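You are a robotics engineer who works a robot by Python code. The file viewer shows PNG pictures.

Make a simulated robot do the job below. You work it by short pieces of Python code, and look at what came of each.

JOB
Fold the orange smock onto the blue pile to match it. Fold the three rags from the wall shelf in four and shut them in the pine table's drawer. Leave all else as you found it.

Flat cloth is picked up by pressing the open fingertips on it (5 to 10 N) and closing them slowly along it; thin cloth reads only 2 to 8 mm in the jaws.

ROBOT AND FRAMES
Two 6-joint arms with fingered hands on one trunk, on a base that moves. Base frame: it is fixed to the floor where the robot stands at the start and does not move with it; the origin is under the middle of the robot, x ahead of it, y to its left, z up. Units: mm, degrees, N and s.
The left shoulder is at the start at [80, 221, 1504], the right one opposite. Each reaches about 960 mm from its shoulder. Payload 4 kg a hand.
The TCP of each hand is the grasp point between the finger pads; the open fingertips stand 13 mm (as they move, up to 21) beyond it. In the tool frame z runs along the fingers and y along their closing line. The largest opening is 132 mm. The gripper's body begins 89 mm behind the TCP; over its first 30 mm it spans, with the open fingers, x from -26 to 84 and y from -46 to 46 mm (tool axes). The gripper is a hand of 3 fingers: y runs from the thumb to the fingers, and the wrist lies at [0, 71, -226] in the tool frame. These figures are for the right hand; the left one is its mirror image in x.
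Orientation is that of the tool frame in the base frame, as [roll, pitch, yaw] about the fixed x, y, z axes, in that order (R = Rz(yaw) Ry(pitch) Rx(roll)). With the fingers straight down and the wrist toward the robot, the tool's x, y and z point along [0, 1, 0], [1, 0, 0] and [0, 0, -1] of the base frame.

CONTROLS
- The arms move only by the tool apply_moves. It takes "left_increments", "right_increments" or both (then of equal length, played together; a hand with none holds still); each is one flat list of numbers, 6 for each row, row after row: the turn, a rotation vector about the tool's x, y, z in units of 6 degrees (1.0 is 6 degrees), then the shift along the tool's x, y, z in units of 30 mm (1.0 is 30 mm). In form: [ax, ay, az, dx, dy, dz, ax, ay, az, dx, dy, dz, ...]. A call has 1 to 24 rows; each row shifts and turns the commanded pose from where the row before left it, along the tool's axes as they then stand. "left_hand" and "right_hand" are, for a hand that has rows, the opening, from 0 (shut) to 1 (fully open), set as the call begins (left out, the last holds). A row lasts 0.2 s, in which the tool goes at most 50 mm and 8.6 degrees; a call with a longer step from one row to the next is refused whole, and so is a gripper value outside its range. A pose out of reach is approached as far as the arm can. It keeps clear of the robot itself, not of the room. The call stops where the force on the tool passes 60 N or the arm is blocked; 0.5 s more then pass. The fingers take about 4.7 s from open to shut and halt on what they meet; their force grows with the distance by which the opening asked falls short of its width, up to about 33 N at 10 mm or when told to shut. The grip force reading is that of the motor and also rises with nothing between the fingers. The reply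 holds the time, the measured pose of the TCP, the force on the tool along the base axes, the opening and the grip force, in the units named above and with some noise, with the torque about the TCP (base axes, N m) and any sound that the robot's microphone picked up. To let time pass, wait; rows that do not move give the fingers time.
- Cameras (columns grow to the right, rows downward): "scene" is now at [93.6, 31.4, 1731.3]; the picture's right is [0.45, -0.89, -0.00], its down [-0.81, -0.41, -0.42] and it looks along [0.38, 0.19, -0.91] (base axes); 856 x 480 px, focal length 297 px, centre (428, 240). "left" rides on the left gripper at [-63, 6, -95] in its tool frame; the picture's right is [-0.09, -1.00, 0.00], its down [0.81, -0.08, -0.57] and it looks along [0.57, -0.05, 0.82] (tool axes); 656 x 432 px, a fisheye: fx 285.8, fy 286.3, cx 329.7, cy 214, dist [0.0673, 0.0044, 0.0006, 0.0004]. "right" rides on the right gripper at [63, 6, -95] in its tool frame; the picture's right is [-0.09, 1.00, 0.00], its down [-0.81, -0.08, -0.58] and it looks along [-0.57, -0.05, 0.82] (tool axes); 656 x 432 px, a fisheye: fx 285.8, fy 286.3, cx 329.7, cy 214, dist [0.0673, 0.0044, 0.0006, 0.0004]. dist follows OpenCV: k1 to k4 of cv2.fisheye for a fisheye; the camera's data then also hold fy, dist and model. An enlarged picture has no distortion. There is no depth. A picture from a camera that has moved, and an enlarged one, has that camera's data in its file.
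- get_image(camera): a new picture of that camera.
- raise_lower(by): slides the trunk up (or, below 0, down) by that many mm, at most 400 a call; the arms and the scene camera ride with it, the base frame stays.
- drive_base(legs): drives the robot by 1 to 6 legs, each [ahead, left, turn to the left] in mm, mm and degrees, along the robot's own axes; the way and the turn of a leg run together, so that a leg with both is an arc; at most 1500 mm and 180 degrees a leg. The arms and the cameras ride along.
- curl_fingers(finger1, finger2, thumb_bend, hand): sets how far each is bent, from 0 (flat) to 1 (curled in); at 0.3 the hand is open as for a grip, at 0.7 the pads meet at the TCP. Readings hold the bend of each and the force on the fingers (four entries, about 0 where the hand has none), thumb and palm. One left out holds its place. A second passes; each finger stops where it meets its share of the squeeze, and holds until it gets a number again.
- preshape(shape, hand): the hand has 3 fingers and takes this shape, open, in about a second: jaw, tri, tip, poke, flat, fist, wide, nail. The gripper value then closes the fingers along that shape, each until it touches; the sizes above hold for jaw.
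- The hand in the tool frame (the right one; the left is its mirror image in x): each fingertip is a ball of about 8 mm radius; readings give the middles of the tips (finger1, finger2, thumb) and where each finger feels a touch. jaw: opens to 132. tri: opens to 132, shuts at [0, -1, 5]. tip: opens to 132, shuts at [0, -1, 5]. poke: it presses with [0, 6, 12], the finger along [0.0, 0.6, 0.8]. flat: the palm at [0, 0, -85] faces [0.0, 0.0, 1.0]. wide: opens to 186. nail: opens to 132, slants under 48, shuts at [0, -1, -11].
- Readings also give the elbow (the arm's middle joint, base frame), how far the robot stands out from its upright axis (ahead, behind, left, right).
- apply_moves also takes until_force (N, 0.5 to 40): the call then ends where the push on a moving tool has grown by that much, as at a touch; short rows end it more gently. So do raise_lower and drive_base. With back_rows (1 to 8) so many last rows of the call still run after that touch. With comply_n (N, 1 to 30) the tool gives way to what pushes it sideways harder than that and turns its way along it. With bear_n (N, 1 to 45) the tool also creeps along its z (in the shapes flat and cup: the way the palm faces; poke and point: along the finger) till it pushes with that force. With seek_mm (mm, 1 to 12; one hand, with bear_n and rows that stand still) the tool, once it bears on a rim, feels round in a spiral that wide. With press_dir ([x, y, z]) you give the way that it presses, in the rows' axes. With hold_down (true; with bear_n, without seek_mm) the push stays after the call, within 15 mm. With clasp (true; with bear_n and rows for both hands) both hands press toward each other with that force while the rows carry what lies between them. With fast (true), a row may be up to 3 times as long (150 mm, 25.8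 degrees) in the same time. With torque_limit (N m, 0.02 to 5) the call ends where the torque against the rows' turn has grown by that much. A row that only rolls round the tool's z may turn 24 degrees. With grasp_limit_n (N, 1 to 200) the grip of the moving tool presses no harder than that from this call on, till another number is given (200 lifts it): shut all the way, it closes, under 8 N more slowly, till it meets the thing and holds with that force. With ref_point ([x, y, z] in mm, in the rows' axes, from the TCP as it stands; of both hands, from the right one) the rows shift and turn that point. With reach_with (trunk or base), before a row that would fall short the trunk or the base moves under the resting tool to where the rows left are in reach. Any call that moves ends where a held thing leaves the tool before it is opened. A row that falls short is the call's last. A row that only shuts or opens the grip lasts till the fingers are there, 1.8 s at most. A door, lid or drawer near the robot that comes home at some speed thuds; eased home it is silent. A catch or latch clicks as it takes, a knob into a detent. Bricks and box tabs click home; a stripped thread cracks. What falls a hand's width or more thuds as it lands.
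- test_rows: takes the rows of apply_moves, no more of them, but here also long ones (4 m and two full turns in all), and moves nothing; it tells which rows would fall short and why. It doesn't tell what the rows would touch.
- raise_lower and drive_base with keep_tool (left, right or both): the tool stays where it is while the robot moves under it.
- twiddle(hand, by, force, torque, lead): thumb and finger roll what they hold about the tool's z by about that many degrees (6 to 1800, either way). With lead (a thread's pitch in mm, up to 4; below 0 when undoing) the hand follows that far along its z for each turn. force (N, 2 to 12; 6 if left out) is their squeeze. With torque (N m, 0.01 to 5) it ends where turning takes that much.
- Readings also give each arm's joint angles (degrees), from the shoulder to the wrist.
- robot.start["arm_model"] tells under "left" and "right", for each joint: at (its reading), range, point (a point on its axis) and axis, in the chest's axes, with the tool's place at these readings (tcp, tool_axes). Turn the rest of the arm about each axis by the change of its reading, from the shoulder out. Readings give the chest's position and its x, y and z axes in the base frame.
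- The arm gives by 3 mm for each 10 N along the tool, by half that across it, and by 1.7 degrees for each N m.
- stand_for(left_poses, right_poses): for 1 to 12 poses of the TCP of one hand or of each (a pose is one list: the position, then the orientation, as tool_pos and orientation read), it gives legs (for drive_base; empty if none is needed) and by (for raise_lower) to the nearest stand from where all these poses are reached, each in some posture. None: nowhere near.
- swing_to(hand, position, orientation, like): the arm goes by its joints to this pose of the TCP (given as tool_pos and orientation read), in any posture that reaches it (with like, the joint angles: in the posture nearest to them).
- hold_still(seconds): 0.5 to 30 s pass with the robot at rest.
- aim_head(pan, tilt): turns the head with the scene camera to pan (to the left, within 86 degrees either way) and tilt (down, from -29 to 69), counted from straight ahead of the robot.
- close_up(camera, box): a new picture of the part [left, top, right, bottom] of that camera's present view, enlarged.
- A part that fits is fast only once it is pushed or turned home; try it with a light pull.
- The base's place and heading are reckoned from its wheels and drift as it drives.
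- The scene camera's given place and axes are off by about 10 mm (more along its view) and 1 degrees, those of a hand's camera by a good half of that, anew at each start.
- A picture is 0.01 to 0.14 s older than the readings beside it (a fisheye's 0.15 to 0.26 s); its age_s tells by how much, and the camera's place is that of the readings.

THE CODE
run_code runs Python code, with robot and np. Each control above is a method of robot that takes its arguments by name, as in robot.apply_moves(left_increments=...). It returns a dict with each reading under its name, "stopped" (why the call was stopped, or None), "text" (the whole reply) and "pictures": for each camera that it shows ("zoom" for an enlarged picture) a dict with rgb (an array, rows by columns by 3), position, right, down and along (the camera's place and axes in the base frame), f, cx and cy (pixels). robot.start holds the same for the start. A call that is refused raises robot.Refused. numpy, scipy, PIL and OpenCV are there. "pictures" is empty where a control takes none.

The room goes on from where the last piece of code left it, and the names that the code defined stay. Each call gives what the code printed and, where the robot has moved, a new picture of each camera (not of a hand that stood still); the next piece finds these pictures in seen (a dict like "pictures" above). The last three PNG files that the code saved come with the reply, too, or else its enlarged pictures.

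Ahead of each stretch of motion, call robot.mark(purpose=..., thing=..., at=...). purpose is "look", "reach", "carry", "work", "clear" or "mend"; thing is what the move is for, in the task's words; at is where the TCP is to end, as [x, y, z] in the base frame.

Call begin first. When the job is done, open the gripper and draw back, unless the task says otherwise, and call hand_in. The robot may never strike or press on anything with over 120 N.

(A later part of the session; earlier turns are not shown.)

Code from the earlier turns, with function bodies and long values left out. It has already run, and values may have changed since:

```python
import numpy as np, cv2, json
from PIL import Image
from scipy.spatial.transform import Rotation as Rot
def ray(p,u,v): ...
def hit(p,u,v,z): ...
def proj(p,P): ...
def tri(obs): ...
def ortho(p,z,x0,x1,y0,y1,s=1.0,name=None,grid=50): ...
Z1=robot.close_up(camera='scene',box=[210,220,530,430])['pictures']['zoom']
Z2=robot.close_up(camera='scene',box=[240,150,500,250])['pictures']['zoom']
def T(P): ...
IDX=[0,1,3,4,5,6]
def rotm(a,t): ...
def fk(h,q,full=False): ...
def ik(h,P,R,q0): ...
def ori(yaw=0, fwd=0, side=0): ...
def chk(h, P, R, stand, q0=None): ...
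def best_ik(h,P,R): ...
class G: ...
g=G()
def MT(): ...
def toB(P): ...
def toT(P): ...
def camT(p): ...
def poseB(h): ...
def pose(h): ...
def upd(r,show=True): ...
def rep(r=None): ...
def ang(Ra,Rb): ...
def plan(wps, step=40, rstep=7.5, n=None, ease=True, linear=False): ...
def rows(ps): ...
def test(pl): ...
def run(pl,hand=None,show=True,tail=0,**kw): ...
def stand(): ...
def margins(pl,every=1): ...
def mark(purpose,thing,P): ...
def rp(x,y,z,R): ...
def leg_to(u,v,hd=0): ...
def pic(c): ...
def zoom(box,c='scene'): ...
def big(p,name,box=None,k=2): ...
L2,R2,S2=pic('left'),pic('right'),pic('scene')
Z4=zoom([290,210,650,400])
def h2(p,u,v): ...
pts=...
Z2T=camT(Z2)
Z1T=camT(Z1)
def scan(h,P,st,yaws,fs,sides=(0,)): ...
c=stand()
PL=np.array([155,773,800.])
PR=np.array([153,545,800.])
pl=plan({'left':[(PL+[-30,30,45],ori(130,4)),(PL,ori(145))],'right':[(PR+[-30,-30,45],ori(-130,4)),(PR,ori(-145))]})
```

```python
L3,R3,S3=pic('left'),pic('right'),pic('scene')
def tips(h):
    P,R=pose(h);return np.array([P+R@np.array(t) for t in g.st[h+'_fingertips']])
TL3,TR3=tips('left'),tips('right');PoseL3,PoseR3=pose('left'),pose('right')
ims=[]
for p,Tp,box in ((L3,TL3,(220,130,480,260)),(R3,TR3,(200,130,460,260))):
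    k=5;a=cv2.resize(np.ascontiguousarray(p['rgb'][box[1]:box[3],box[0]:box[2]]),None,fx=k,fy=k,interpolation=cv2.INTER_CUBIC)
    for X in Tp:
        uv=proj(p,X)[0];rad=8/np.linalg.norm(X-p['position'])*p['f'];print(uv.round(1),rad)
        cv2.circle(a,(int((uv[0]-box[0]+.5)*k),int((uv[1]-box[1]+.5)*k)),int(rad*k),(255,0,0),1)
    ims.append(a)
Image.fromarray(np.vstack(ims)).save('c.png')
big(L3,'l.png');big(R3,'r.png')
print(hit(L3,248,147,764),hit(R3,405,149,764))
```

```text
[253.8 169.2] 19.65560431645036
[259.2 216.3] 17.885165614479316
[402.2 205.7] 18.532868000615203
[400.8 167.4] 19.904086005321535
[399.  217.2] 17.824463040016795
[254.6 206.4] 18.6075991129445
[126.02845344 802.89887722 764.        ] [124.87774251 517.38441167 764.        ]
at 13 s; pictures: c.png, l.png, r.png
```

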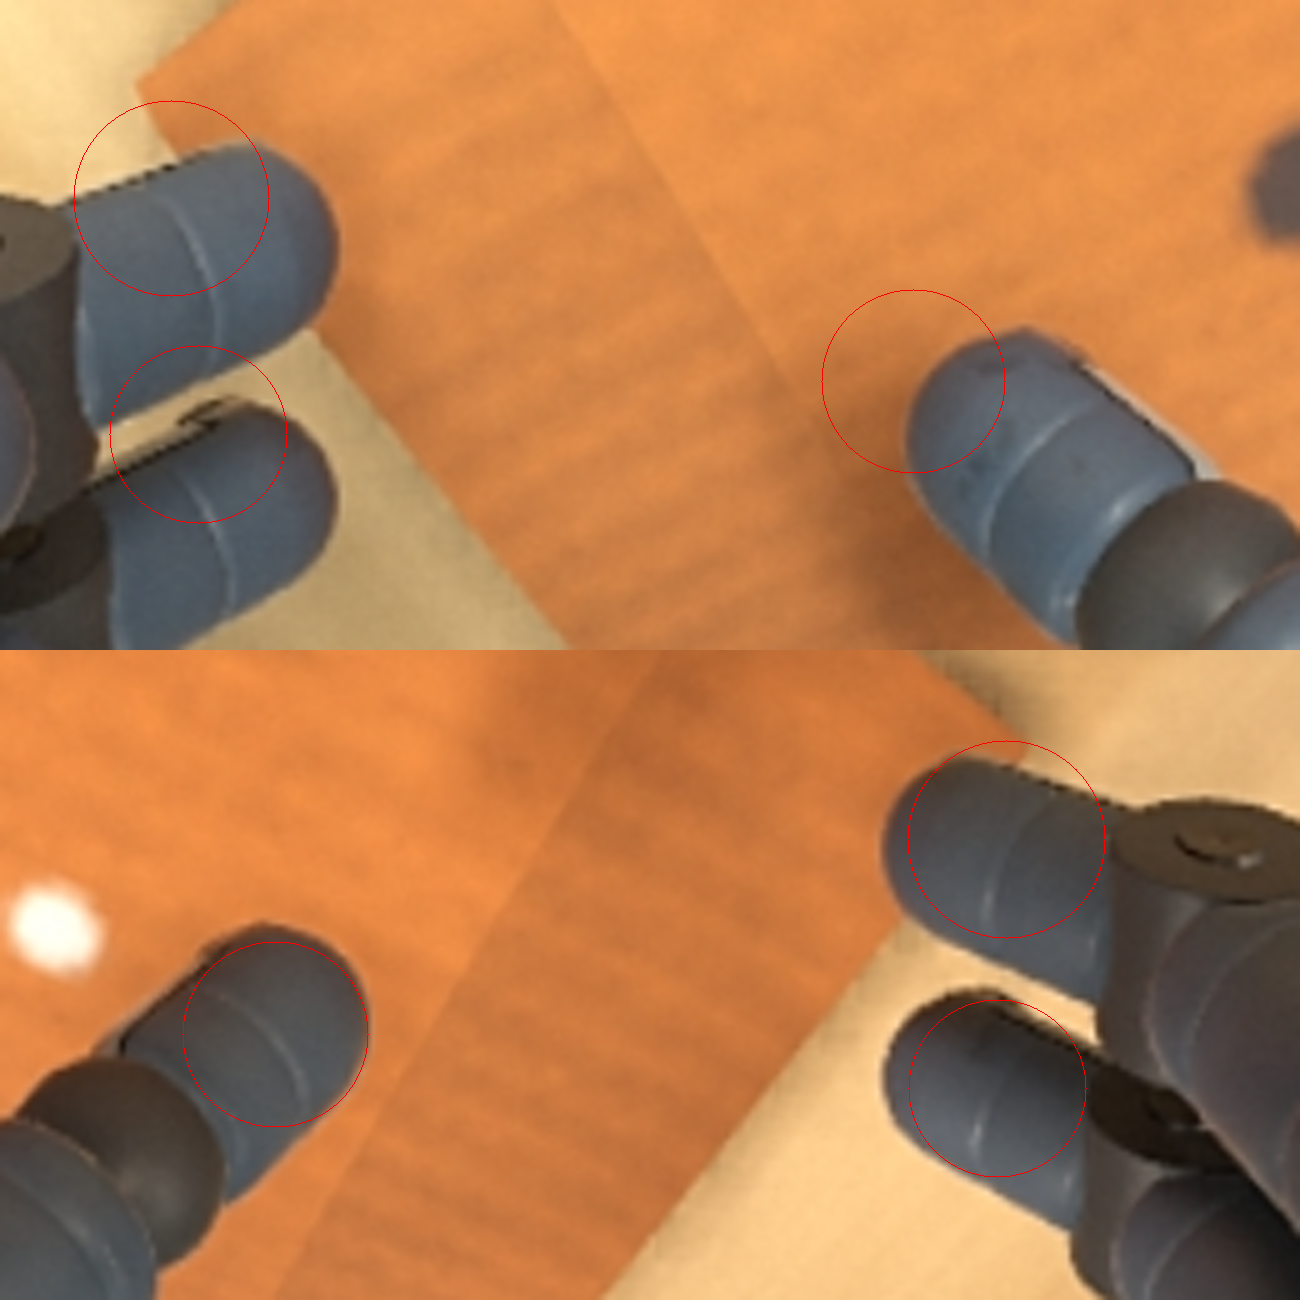

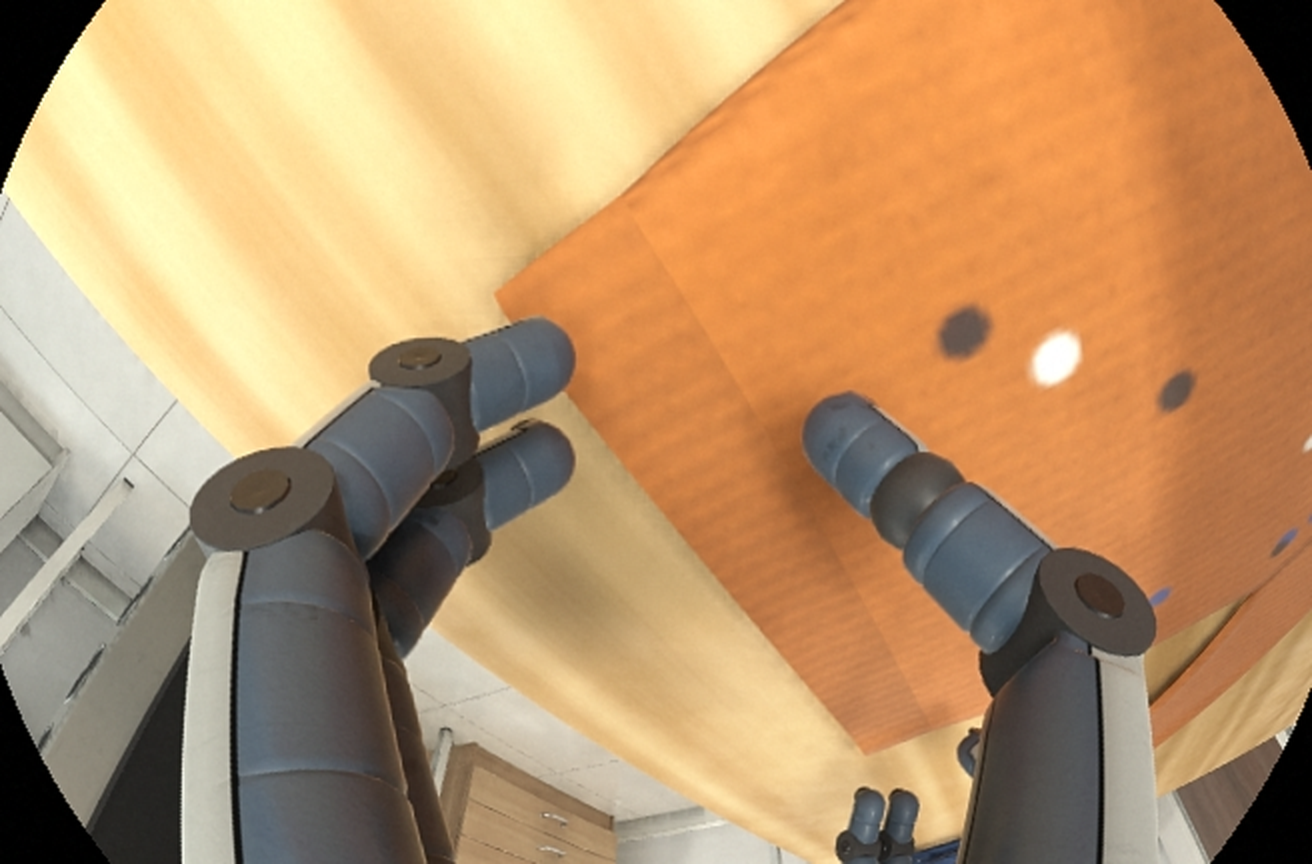

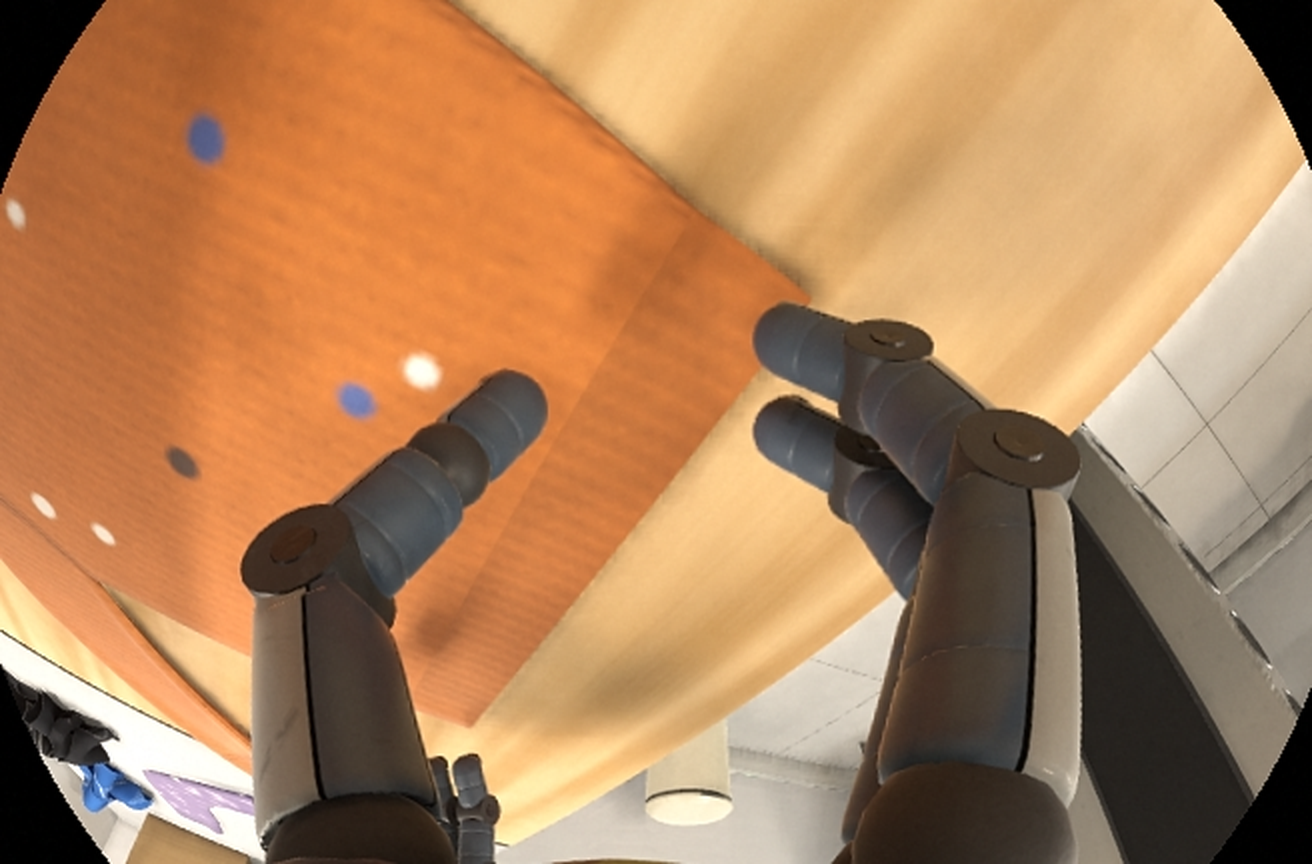

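```python
from scipy.optimize import least_squares
def corr(p,c):
    A=np.array([p['right'],p['down'],p['along']],float).T
    U,_,Vt=np.linalg.svd(A);A=U@Vt
    q=dict(p);q['position']=np.array(p['position'])+A@c[:3];B=A@Rot.from_rotvec(np.radians(c[3:])).as_matrix()
    q['right'],q['down'],q['along']=B.T;return q
obs=[]
def add(cam,p,d,k=2):
    for n,(u,v) in d.items():obs.append((cam,p,n,np.array([(u+.5)/k-.5,(v+.5)/k-.5])))
add('left',L3,dict(hemL=(496,294),hemR=(862,753),dA=(964,332),wB=(1056,358),dC=(1177,391),b=(1160,597),b2=(1284,543)))
add('right',R3,dict(hemR=(811,297),hemL=(471,726),w=(421,371),b=(356,400),dC=(182,462),b2=(206,139)))
add('left',L2,dict(hemL=(853,162),hemR=(1278,290),w=(1231,116),b=(1210,73)))
add('right',R2,dict(hemL=(68,274),hemR=(481,177),w=(320,31),b=(282,10),dA=(106,89),wB=(128,34)))
add('scene',Z4,dict(hemL=(445,633),hemR=(867,642),w=(758,528),b=(728,506),dA=(551,505),wB=(583,476),dC=(634,424),b2=(804,428)))
known=[('left',L3,TL3[0],(266.9,178.7)),('left',L3,TL3[1],(268.9,228.9)),('left',L3,TL3[2],(420.5,215.9)),('right',R3,TR3[0],(395.9,169.5)),('right',R3,TR3[1],(394.1,215.9)),('right',R3,TR3[2],(253.9,203.5))]
print(proj(L3,TR3)*2,proj(R3,TL3)*2)
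known+=[('left',L3,TR3[1],(868/2,802/2)),('left',L3,TR3[0],(902/2,804/2)),('right',R3,TL3[1],(467/2,768/2))]
names=sorted({o[2] for o in obs});CI={'left':0,'right':6,'scene':12}
X0=np.array([tri([(o[1],*o[3]) for o in obs if o[2]==n])[0] for n in names])
def res(x):
    c=x[:18];X=x[19:].reshape(-1,3);r=[]
    for cam,p,n,uv in obs:r+=list((proj(corr(p,c[CI[cam]:CI[cam]+6]),X[names.index(n)])[0]-uv)/(1.0))
    for cam,p,P,uv in known:r+=list((proj(corr(p,c[CI[cam]:CI[cam]+6]),P)[0]-uv)/1.5)
    r+=list((X[:,2]-x[18])/1.0);r+=list(c/np.array([4,4,4,.5,.5,.5]*2+[7,7,12,.7,.7,.7]))
    return np.array(r)
sol=least_squares(res,np.r_[np.zeros(18),763,X0.ravel()],loss='soft_l1')
print(sol.x[:18].reshape(3,6).round(2),sol.x[18]);print(dict(zip(names,sol.x[19:].reshape(-1,3).round(1).tolist())));print(res(sol.x).round(1))
CAL={k:sol.x[i:i+6] for k,i in CI.items()}
```

```text
[[874.82541066 785.95659918]
 [837.25257284 782.36531908]
 [944.89313346 734.63905828]] [[439.472531   780.77524249]
 [471.65453976 777.48817881]
 [365.95306933 727.02111977]]
[[-4.77 -3.12  6.92  0.87 -0.96  0.63]
 [ 1.44  0.13 -5.   -0.34  0.03  0.03]
 [ 0.36  1.66 18.87  0.31  0.05  0.12]] 760.7234551938031
{'b': [222.0, 610.4, 761.3], 'b2': [296.4, 557.0, 748.2], 'dA': [219.9, 740.8, 761.4], 'dC': [288.6, 680.9, 760.3], 'hemL': [123.4, 808.7, 760.4], 'hemR': [121.3, 516.3, 760.6], 'w': [205.1, 589.6, 761.0], 'wB': [244.4, 718.8, 761.3]}
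[  0.2  -1.2   0.5   0.7  -0.4  -0.2  -0.3  -0.2  -0.1  -0.1 -65.   -0.4
 -61.3  11.9  -0.3   0.    0.5   0.7   0.5   0.2  -0.1   0.3  -0.3   0.5
  -0.8  -0.1   1.8   1.1   0.2  -0.9   0.   -1.1   0.2  -0.7  -1.   -0.
   0.5   0.6   0.6  -0.3   0.5  -0.6   0.1  -0.7   0.3  -0.1   0.3   0.1
  -0.4   1.1  -0.4   0.1   0.3  -0.1   0.4   0.2   0.2  -0.3   0.8   0.
  -4.3  -1.4  -0.8   0.6   1.6   0.    1.5   0.3  -1.1  -1.5  -0.6  -0.5
   0.2   0.9  -1.5   0.2  -0.2   0.4   1.7   0.1   0.6 -12.5   0.7  -0.4
  -0.4  -0.1   0.3   0.6  -1.2  -0.8   1.7   1.7  -1.9   1.3   0.4   0.
  -1.3  -0.7   0.1   0.1   0.1   0.2   1.6   0.4   0.1   0.2]
at 13 s; pictures: none, as the robot has not moved
```

```python
obs=[o for o in obs if not(o[1] is L3 and o[2] in('b','b2'))]
obs.append(('left',L3,'b2',np.array([1160/2,597/2])))
sol=least_squares(res,sol.x,loss='soft_l1')
print(sol.x[:18].reshape(3,6).round(2),sol.x[18]);print(dict(zip(names,sol.x[19:].reshape(-1,3).round(1).tolist())));print(np.abs(res(sol.x)).max())
CAL={k:sol.x[i:i+6] for k,i in CI.items()}
def pic(c): return corr(camT(robot.get_image(camera=c)['pictures'][c]),CAL[c])
def zoom(box,c='scene'): return corr(camT(robot.close_up(camera=c,box=box)['pictures']['zoom']),CAL[c])
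mark('work','hem corners of the orange smock (pinch)',[155,776,772])
run(plan({'left':[((155,777,780),ori(145))],'right':[((153,547,780),ori(-145))]},step=12))
r=upd(robot.apply_moves(left_increments=[0]*18,right_increments=[0]*18,bear_n=6));print(r['text'][:300])
```

```text
[[-4.72 -3.32  6.94  0.78 -0.94  0.56]
 [ 1.5   0.08 -4.79 -0.34  0.02  0.02]
 [-0.08  1.02 18.99  0.26  0.12  0.26]] 760.621415280836
{'b': [221.8, 610.6, 760.8], 'b2': [287.7, 551.7, 759.7], 'dA': [220.0, 740.7, 761.2], 'dC': [288.7, 680.9, 760.2], 'hemL': [123.4, 808.6, 760.3], 'hemR': [121.3, 516.2, 760.6], 'w': [205.0, 589.7, 760.8], 'wB': [244.5, 718.7, 761.1]}
1.9089429177092256
t 13.7 stopped: None | base [105.5, 541.9, 10.6] chest z 1503.8 {}
  left [154.8 777.4 779.8] z [ 0.  0. -1.] y [-0.82  0.57 -0.  ] F [0.4 0.6 0.4] w 45.6 gf 0.1 ff [0.0, 0.1, 0.1, 0.0, 0.0, 0.0] q [-10, 3, 0, 72, 26, -41, 139]
  right [153.3 546.4 779.9] z [-0.01  0.   -1.  ] y [-0.82 -0.57  0.  ] F [-0.4 -0.4  0.3] w 45.0 gf 0.1 ff [0.0, 0.1, 0.0, 0.0, 0.0, 0.1] q [-10, 2, 0, 73, 23, -40, 143]
t 14.7 stopped: None | base [105.5, 541.9, 10.6] chest z 1504.1 {}
  left [155.1 777.5 775.8] z [ 0.  0. -1.] y [-0.82  0.57 -0.  ] F [-1.   0.6  5.5] w 46.0 gf 0.1 ff [0.0, 0.0, 0.1, 0.0, 0.0, 0.0] q [-10, 4, 0, 70, 26, -40, 138]
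  right [153.  546.5 775.2] z [-0.  0. -1.] y [-0.82 -0.57  0.  ] F [-0.5 -0.7  4.3] w 45.2 gf 0.1 ff [0.1, 0.0, 0.0, 0.0, 0.0, 0.0] q [-10, 3, 0, 71, 24, -39, 143]
time: 14.7
left_tool_pos: [588.3, 751.1, 775.8]
left_orientation: [-179.9, 0.1, -115.5]
left_force: [-1.1, 0.4, 5.5]
left_mean force: [-0.3, 0.23, 2.1]
left_moment: [-0.04, 0.11, 0.01]
left_gripper_width: 46.0
left_grip_force: 0.1
left_shape: jaw
left_bend: [0.57, 0.56, 0.56]
left_finger forces: [0.
at 15 s; pictures: scene, right, left
```

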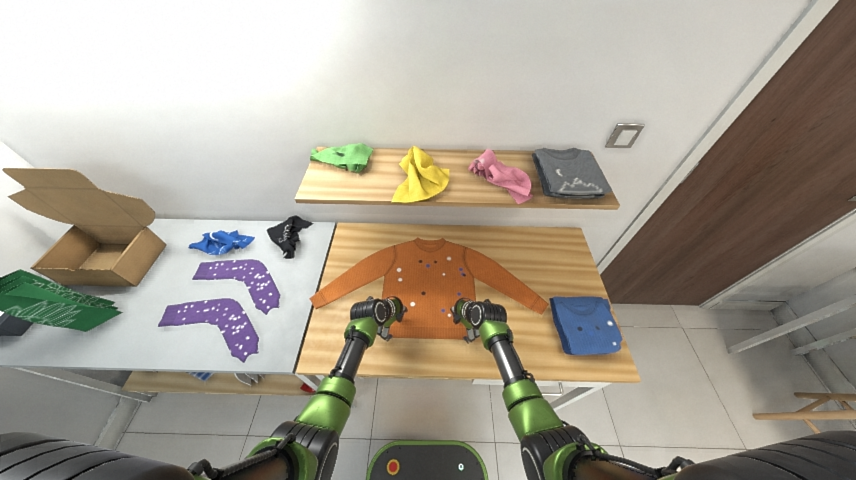

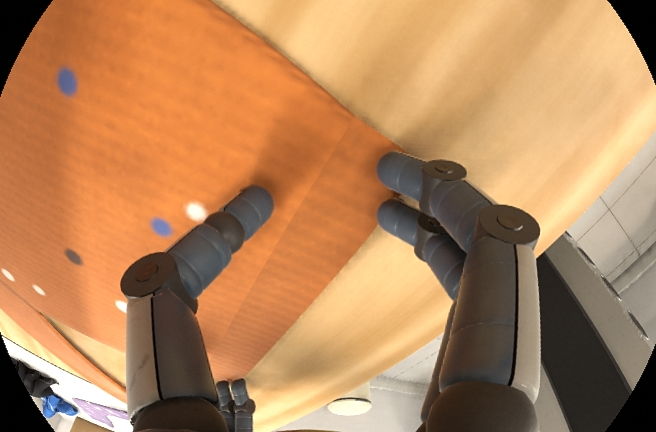

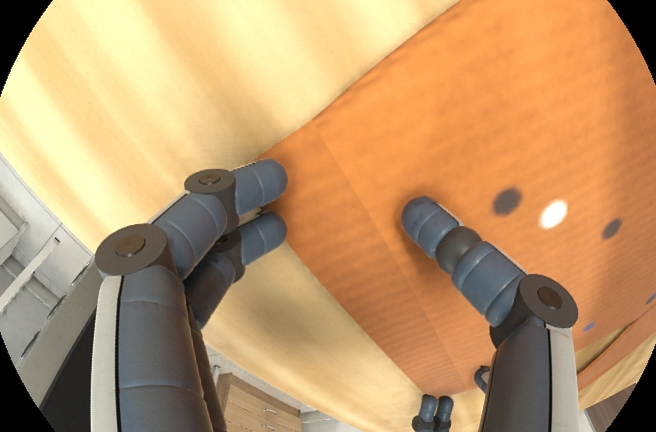

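```python
def close(hands,shift=0,n=10,bear=7,show=True):
    k={}
    for h in hands:
        Rr=np.zeros((n,6));m=max(1,n-3);Rr[:m,4]=-shift/m/30
        k[h+'_increments']=Rr.ravel().tolist();k[h+'_hand']=0.0
    return upd(robot.apply_moves(bear_n=bear,**k),show)
r=close(['left','right'],shift=12,n=11)
print(r['left_fingertips'],r['right_fingertips'])
```

```text
t 17.6 stopped: None | base [105.5, 541.8, 10.6] chest z 1503.9 {}
  left [165.8 770.1 776.3] z [ 0. -0. -1.] y [-0.82  0.57 -0.  ] F [-0.4 -0.   7.8] w 0.0 gf 0.0 ff [0.1, 0.0, 0.1, 0.0, 0.0, 0.0] q [-10, 6, 0, 68, 26, -39, 139]
  right [163.8 554.  775.7] z [-0.  0. -1.] y [-0.82 -0.57  0.  ] F [-0.6 -0.2  8.1] w 0.0 gf 33.0 ff [0.0, 0.1, 0.1, 0.1, 0.0, 0.0] q [-11, 5, 0, 69, 24, -39, 144]
[[-12.1, 5.8, 6.5], [12.1, 6.5, 4.8], [-0.3, -8.6, 4.8]] [[11.9, 4.2, 5.8], [-11.2, 4.8, 5.2], [-0.5, -12.1, 4.0]]
at 18 s; pictures: scene, right, left
```

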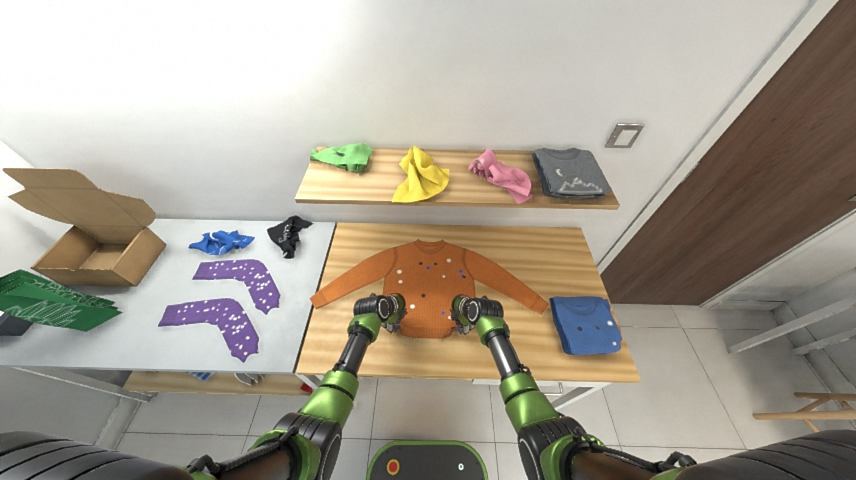

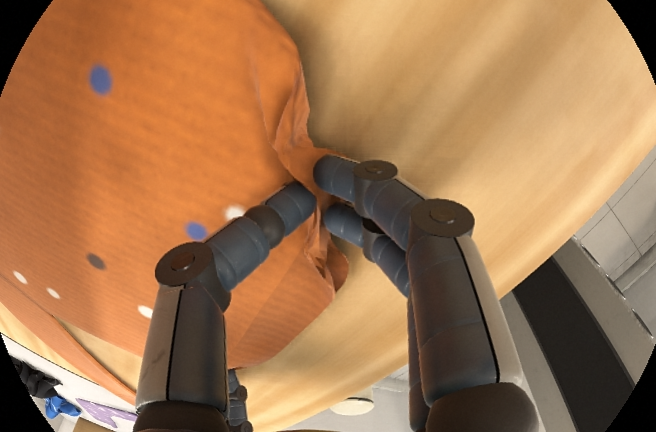

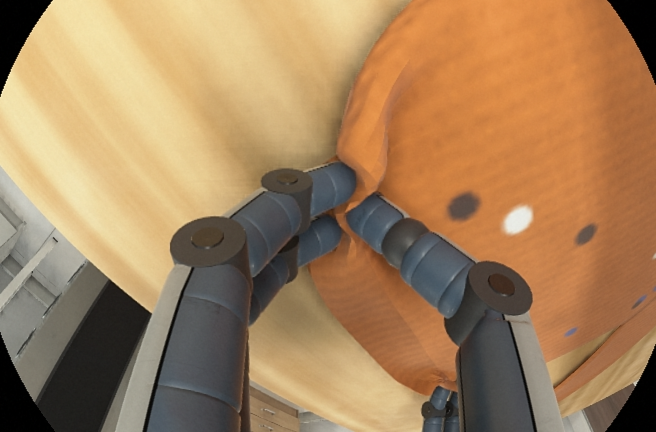

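```python
VC=662
def sym(u,dv,z,yaw,f=0,s=0): return ((u,VC+dv,z),ori(yaw,f,s)),((u,VC-dv,z),ori(-yaw,f,-s))
def both(*ws): return {'left':[w[0] for w in ws],'right':[w[1] for w in ws]}
mark('work','orange smock (turn it over by the hem)',[70,772,1185])
pl=plan(both(sym(150,110,900,143,0,-5)),step=25);margins(pl)
run(pl);
```

```text
left margins [32, 31, 30, 30, 29, 28, 27, 27] end q [ -7.  -0.  95.  27. -61. 144.]
right margins [28, 27, 26, 26, 25, 25, 24, 24] end q [ -8.  -2.  97.  25. -59. 148.]
t 19.9 stopped: None | base [105.5, 541.9, 10.6] chest z 1503.8 {}
  left [149.6 771.8 895.6] z [-0.   -0.09 -1.  ] y [-0.8   0.6  -0.05] F [ 0.4 -0.3  0. ] w 0.0 gf 32.8 ff [0.0, 0.1, 0.0, 0.0, 0.0, 0.0] q [-8, -1, 0, 96, 27, -60, 144]
  right [148.8 551.7 896. ] z [-0.    0.08 -1.  ] y [-0.8  -0.6  -0.05] F [ 0.1  0.7 -0.8] w 0.0 gf 33.4 ff [0.0, 0.1, 0.0, 0.0, 0.1, 0.1] q [-8, -2, 0, 97, 25, -59, 147]
at 20 s; pictures: scene, right, left
```

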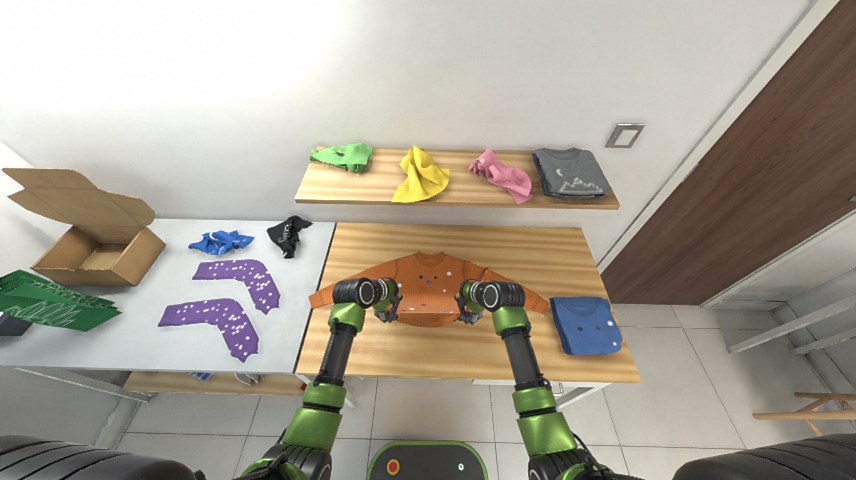

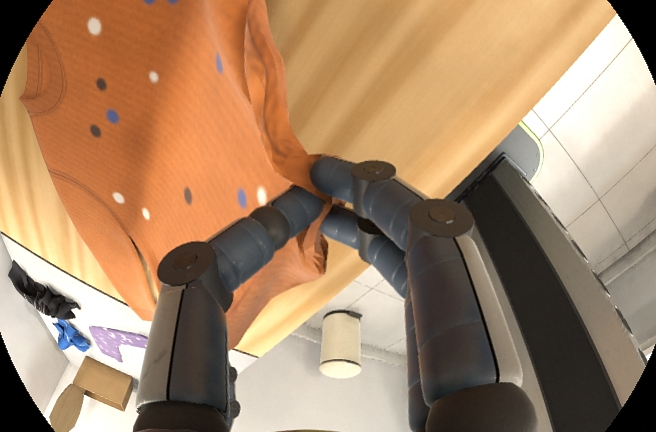

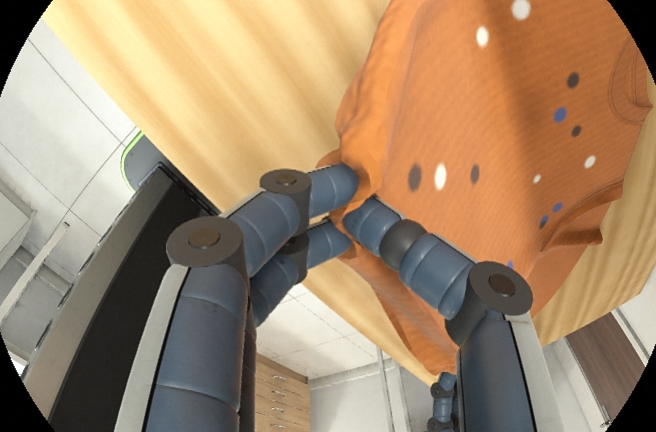

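```python
zoom([330,220,540,350])
pl=plan(both(sym(105,111,1050,138,0,-17),sym(70,112,1180,133,0,-30)),step=28);margins(pl)
run(pl);
zoom([300,200,580,380]);
```

```text
left margins [27, 27, 27, 26, 25, 24, 23, 21, 19, 17, 14, 12, 11] end q [ 10.   1. 135.  60. -96. 161.]
right margins [24, 24, 24, 24, 23, 22, 20, 19, 17, 15, 12, 10, 9] end q [  9.  -1. 137.  58. -95. 162.]
t 27.0 stopped: None | base [105.5, 541.9, 10.6] chest z 1503.8 {}
  left [  70.2  774.9 1180.2] z [-0.01 -0.5  -0.86] y [-0.68  0.63 -0.36] F [-0.6  0.5 -0.9] w 0.0 gf 33.4 ff [0.0, 0.1, 0.1, 0.0, 0.1, 0.0] q [10, 1, 0, 135, 60, -97, 161]
  right [  69.4  549.6 1179.8] z [ 0.    0.5  -0.87] y [-0.68 -0.63 -0.37] F [ 0.4  0.2 -1.1] w 0.0 gf 33.3 ff [0.0, 0.0, 0.0, 0.1, 0.0, 0.1] q [9, -1, 0, 138, 58, -95, 162]
at 27 s; pictures: scene, right, left, 040_zoom.png, 042_zoom.png
```

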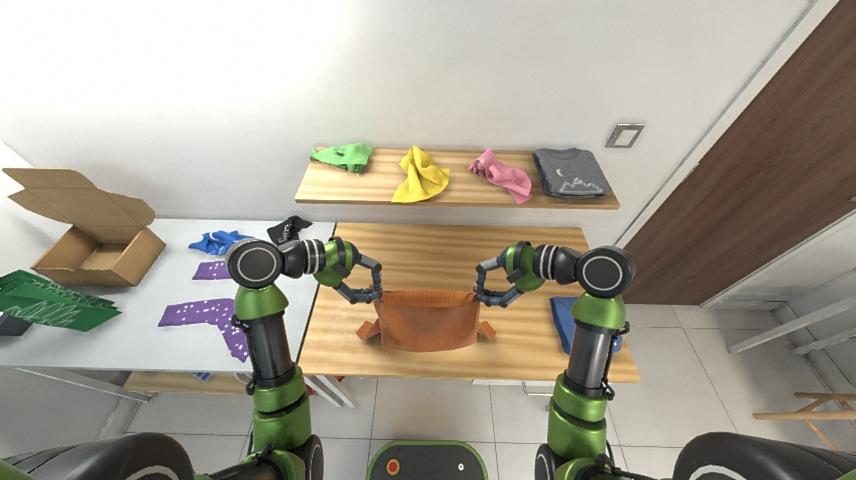

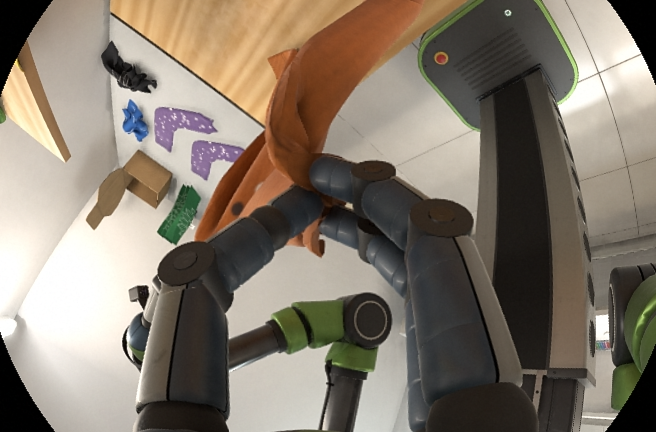

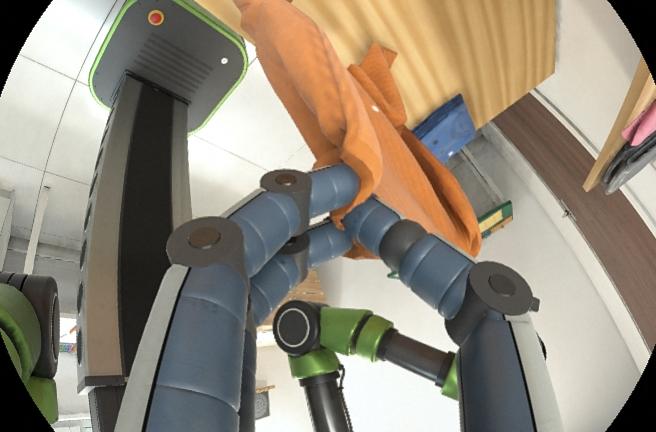

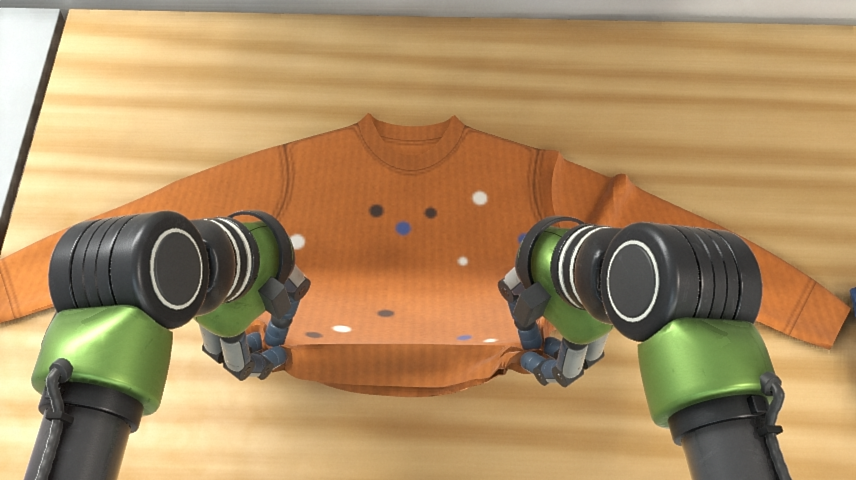

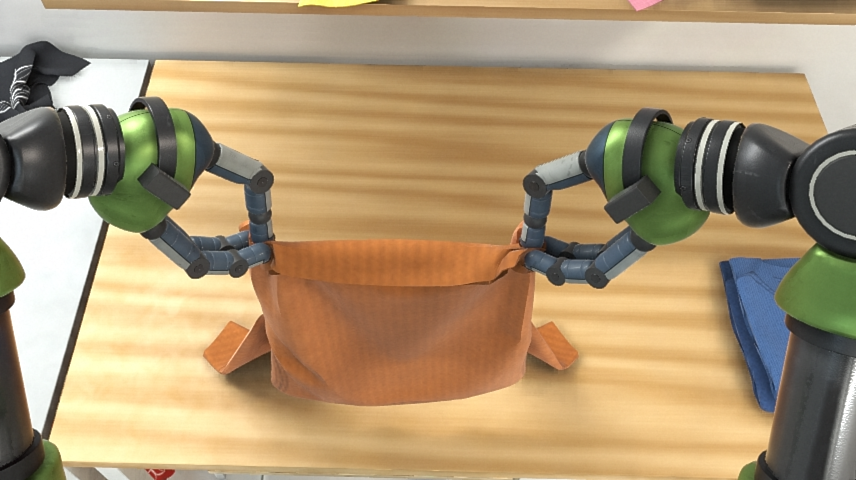

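```python
L4,R4=pic('left'),pic('right');Z5=zoom([340,270,520,370])
print(L4['position'],R4['position'],Z5['position'])
a=ortho(L4,762,-50,450,350,1000,1.2,'l.png');b=ortho(R4,762,-50,450,350,1000,1.2,'r.png');c=ortho(Z5,762,-50,450,350,1000,1.2,'s.png')
Image.fromarray(np.vstack([np.hstack([np.array(Image.open('l.png')),np.array(Image.open('r.png'))]),np.hstack([np.array(Image.open('s.png'))]*2)])).save('o.png')
big(L4,'l2.png',(180,0,520,280),4);big(R4,'r2.png',(180,0,520,280),4)
```

```text
[ 108.73658078  860.94476718 1230.77199981] [ 112.04103814  456.28288411 1240.42464407] [-228.91392769  654.66698782 1732.78752333]
at 28 s; pictures: o.png, l2.png, r2.png
```

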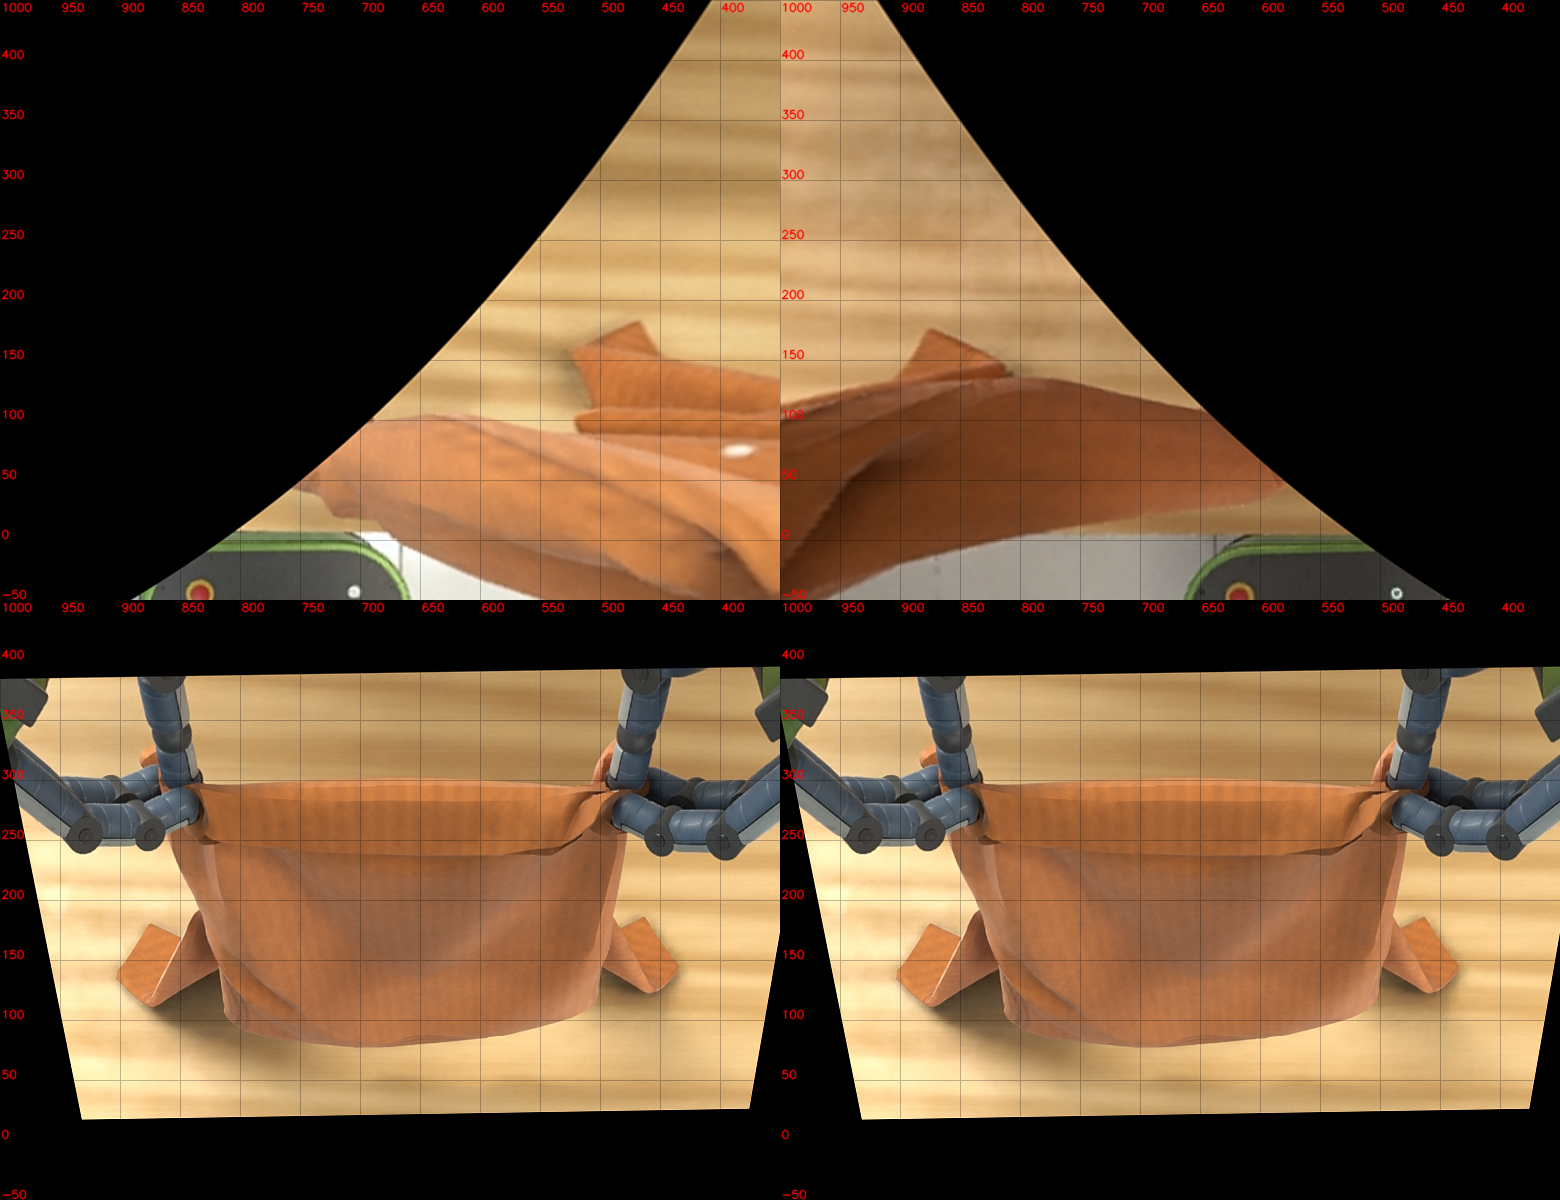

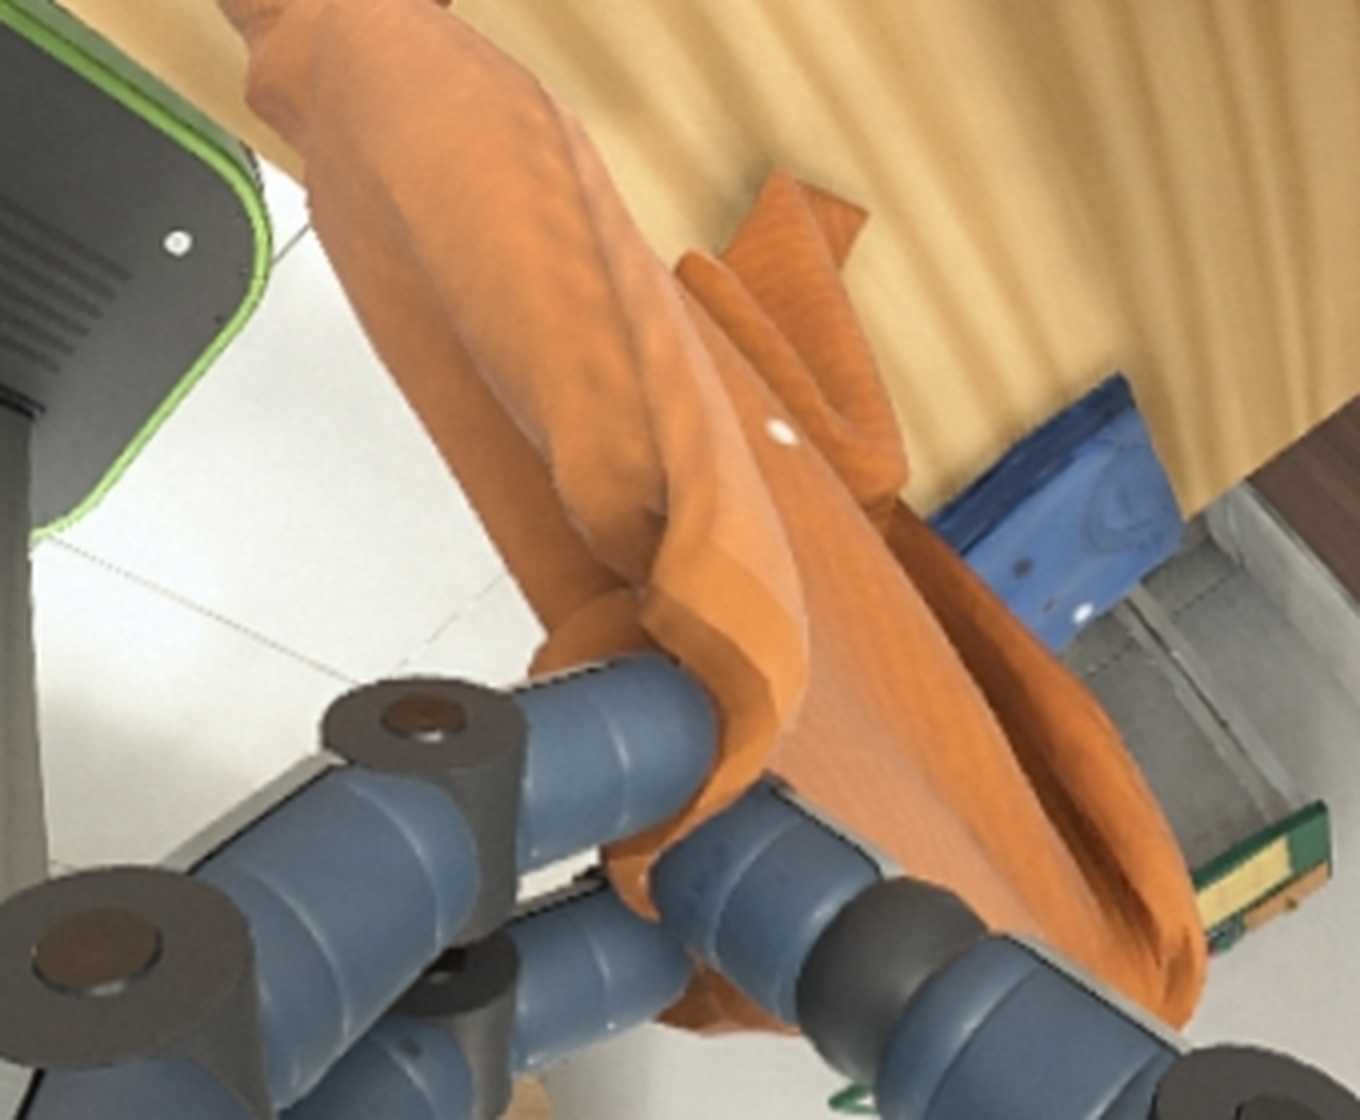

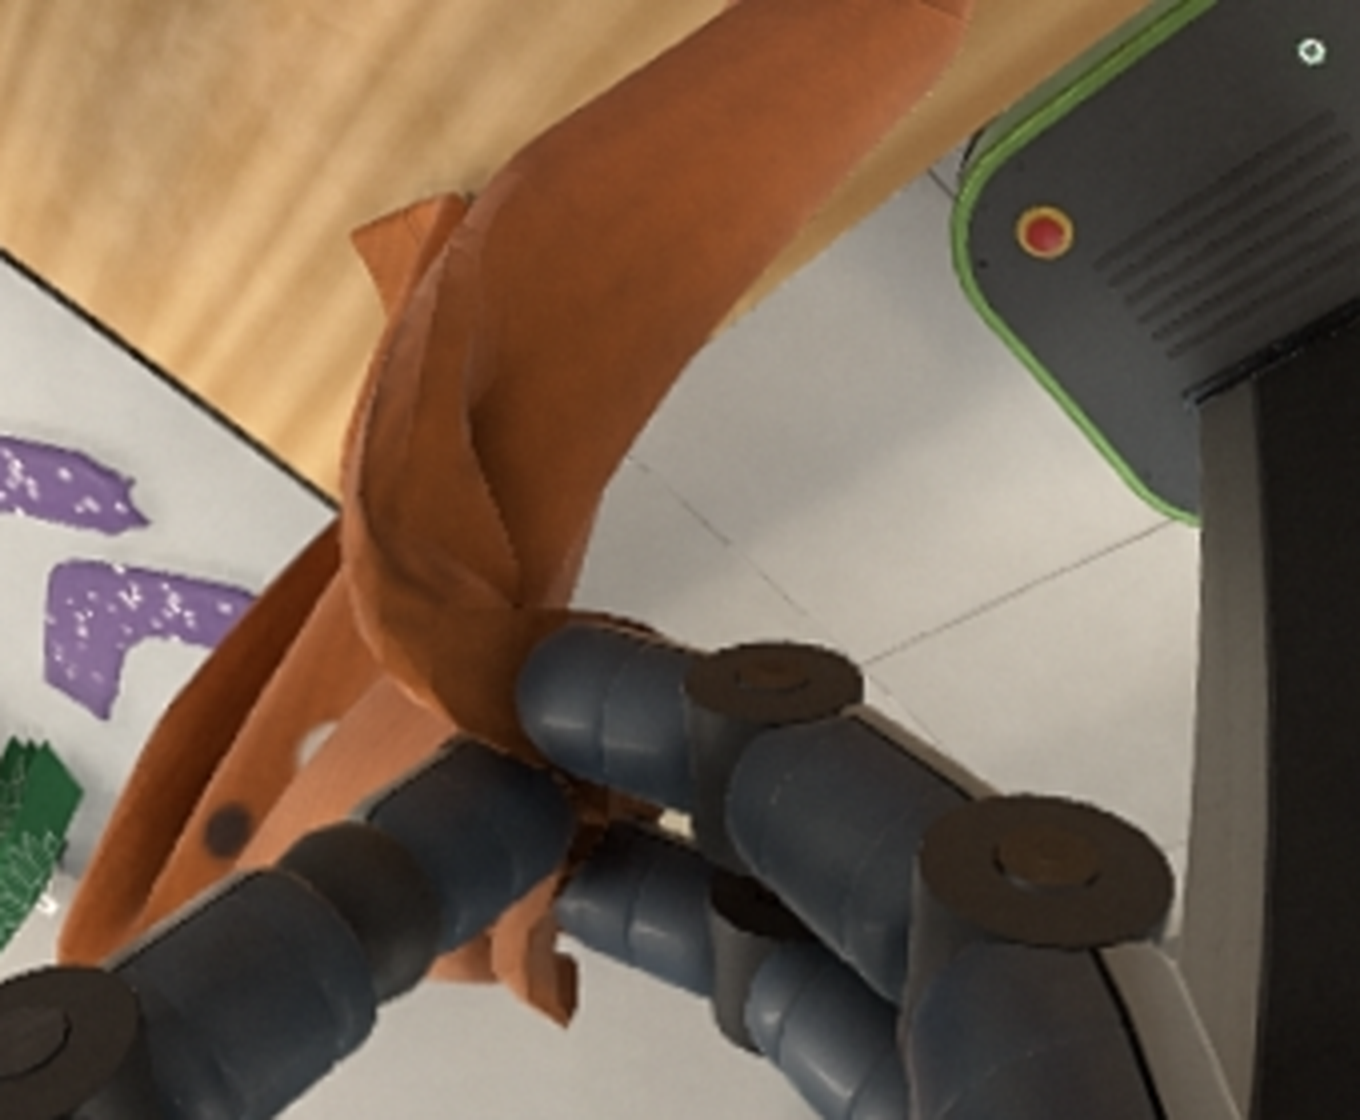

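```python
SPH=[((0,62,-42),22),((0,-62,-42),22),((0,0,-105),48),((0,10,-140),48),((0,26,-172),48),((0,71,-226),62),((70,6,-100),26),((60,6,-125),26)]
def boxd(X,lo,hi): return np.linalg.norm(np.maximum(0,np.maximum(np.array(lo)-X,X-np.array(hi))),axis=-1)
def spheres(h,P,R,q,c,A):
    m=np.array([-1,1,1]) if h=='left' else np.ones(3)
    C=[P+R@(np.array(a)*m) for a,_ in SPH];r=[b for _,b in SPH]
    _,_,ax,pt=fk(h,q,True);el=toT(c+A@pt[2]);wr=toT(c+A@pt[4])
    for t in np.linspace(0,1,7):C.append(wr+(el-wr)*t);r.append(52+10*t)
    return np.array(C),np.array(r)
def margins(pl,dz=0,q0=None):
    c=np.array(g.st['chest position'])+[0,0,dz];A=np.array(g.st['chest axes']).T;S={}
    for h in('left','right'):
        q=np.array(g.st[h+'_joint angles'])[IDX];o=[];cl=[];tb=[];S[h]=[]
        N=len(next(iter(pl.values())))
        ps=pl.get(h,[pose(h)]*N)
        for P,R in ps[1:]:
            q,e,m=ik(h,A.T@(toB(P)-c),A.T@MT()@R,q);o.append(int(m) if e<3 else -99)
            C,r=spheres(h,P,R,q,c,A);S[h].append((C,r))
            cl.append((boxd(C,(375,105,1116),(640,1065,1136))-r).min());tb.append((boxd(C,(0,0,730),(640,2200,760))-r).min())
        if h in pl:print(h,'margins',o,'end q',q.round().astype(int).tolist(),'shelf',int(min(cl)),'table',int(min(tb)))
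    d=[(np.linalg.norm(a[0][:,None]-b[0][None],axis=-1)-a[1][:,None]-b[1][None]).min() for a,b in zip(S['left'],S['right'])]
    print('arm-arm',int(min(d)))
pl=plan(both(sym(115,112,1152,133,3,-27),sym(225,112,1055,138,15,-15),sym(320,112,960,142,28,-5)),step=26);margins(pl)
```

```text
left margins [12, 14, 17, 20, 22, 25, 27, 29, 31, 34, 37, 39, 43, 46, 47] end q [-6, 10, 84, 38, -36, 124] shelf 61 table 188
right margins [11, 13, 16, 18, 21, 23, 25, 27, 29, 31, 34, 36, 39, 42, 43] end q [-7, 9, 85, 34, -35, 128] shelf 61 table 188
arm-arm 114
at 28 s; pictures: none, as the robot has not moved
```

```python
mark('work','orange smock (lay it face down)',[320,774,960])
run(pl);
zoom([310,230,560,380]);
```

```text
t 31.7 stopped: None | base [105.5, 541.9, 10.6] chest z 1503.8 {}
  left [321.1 774.4 961.6] z [ 0.47 -0.08 -0.88] y [-0.69  0.58 -0.43] F [-1.  -1.7  0.7] w 0.0 gf 32.6 ff [0.0, 0.1, 0.1, 0.0, 0.0, 0.0] q [-7, 10, 0, 85, 37, -36, 124]
  right [320.  550.3 960.7] z [ 0.47  0.08 -0.88] y [-0.7  -0.58 -0.42] F [ 0.2  0.9 -1.8] w 0.0 gf 32.8 ff [0.1, 0.0, 0.0, 0.0, 0.0, 0.0] q [-6, 9, 0, 86, 34, -35, 129]
at 32 s; pictures: scene, right, left, 048_zoom.png
```

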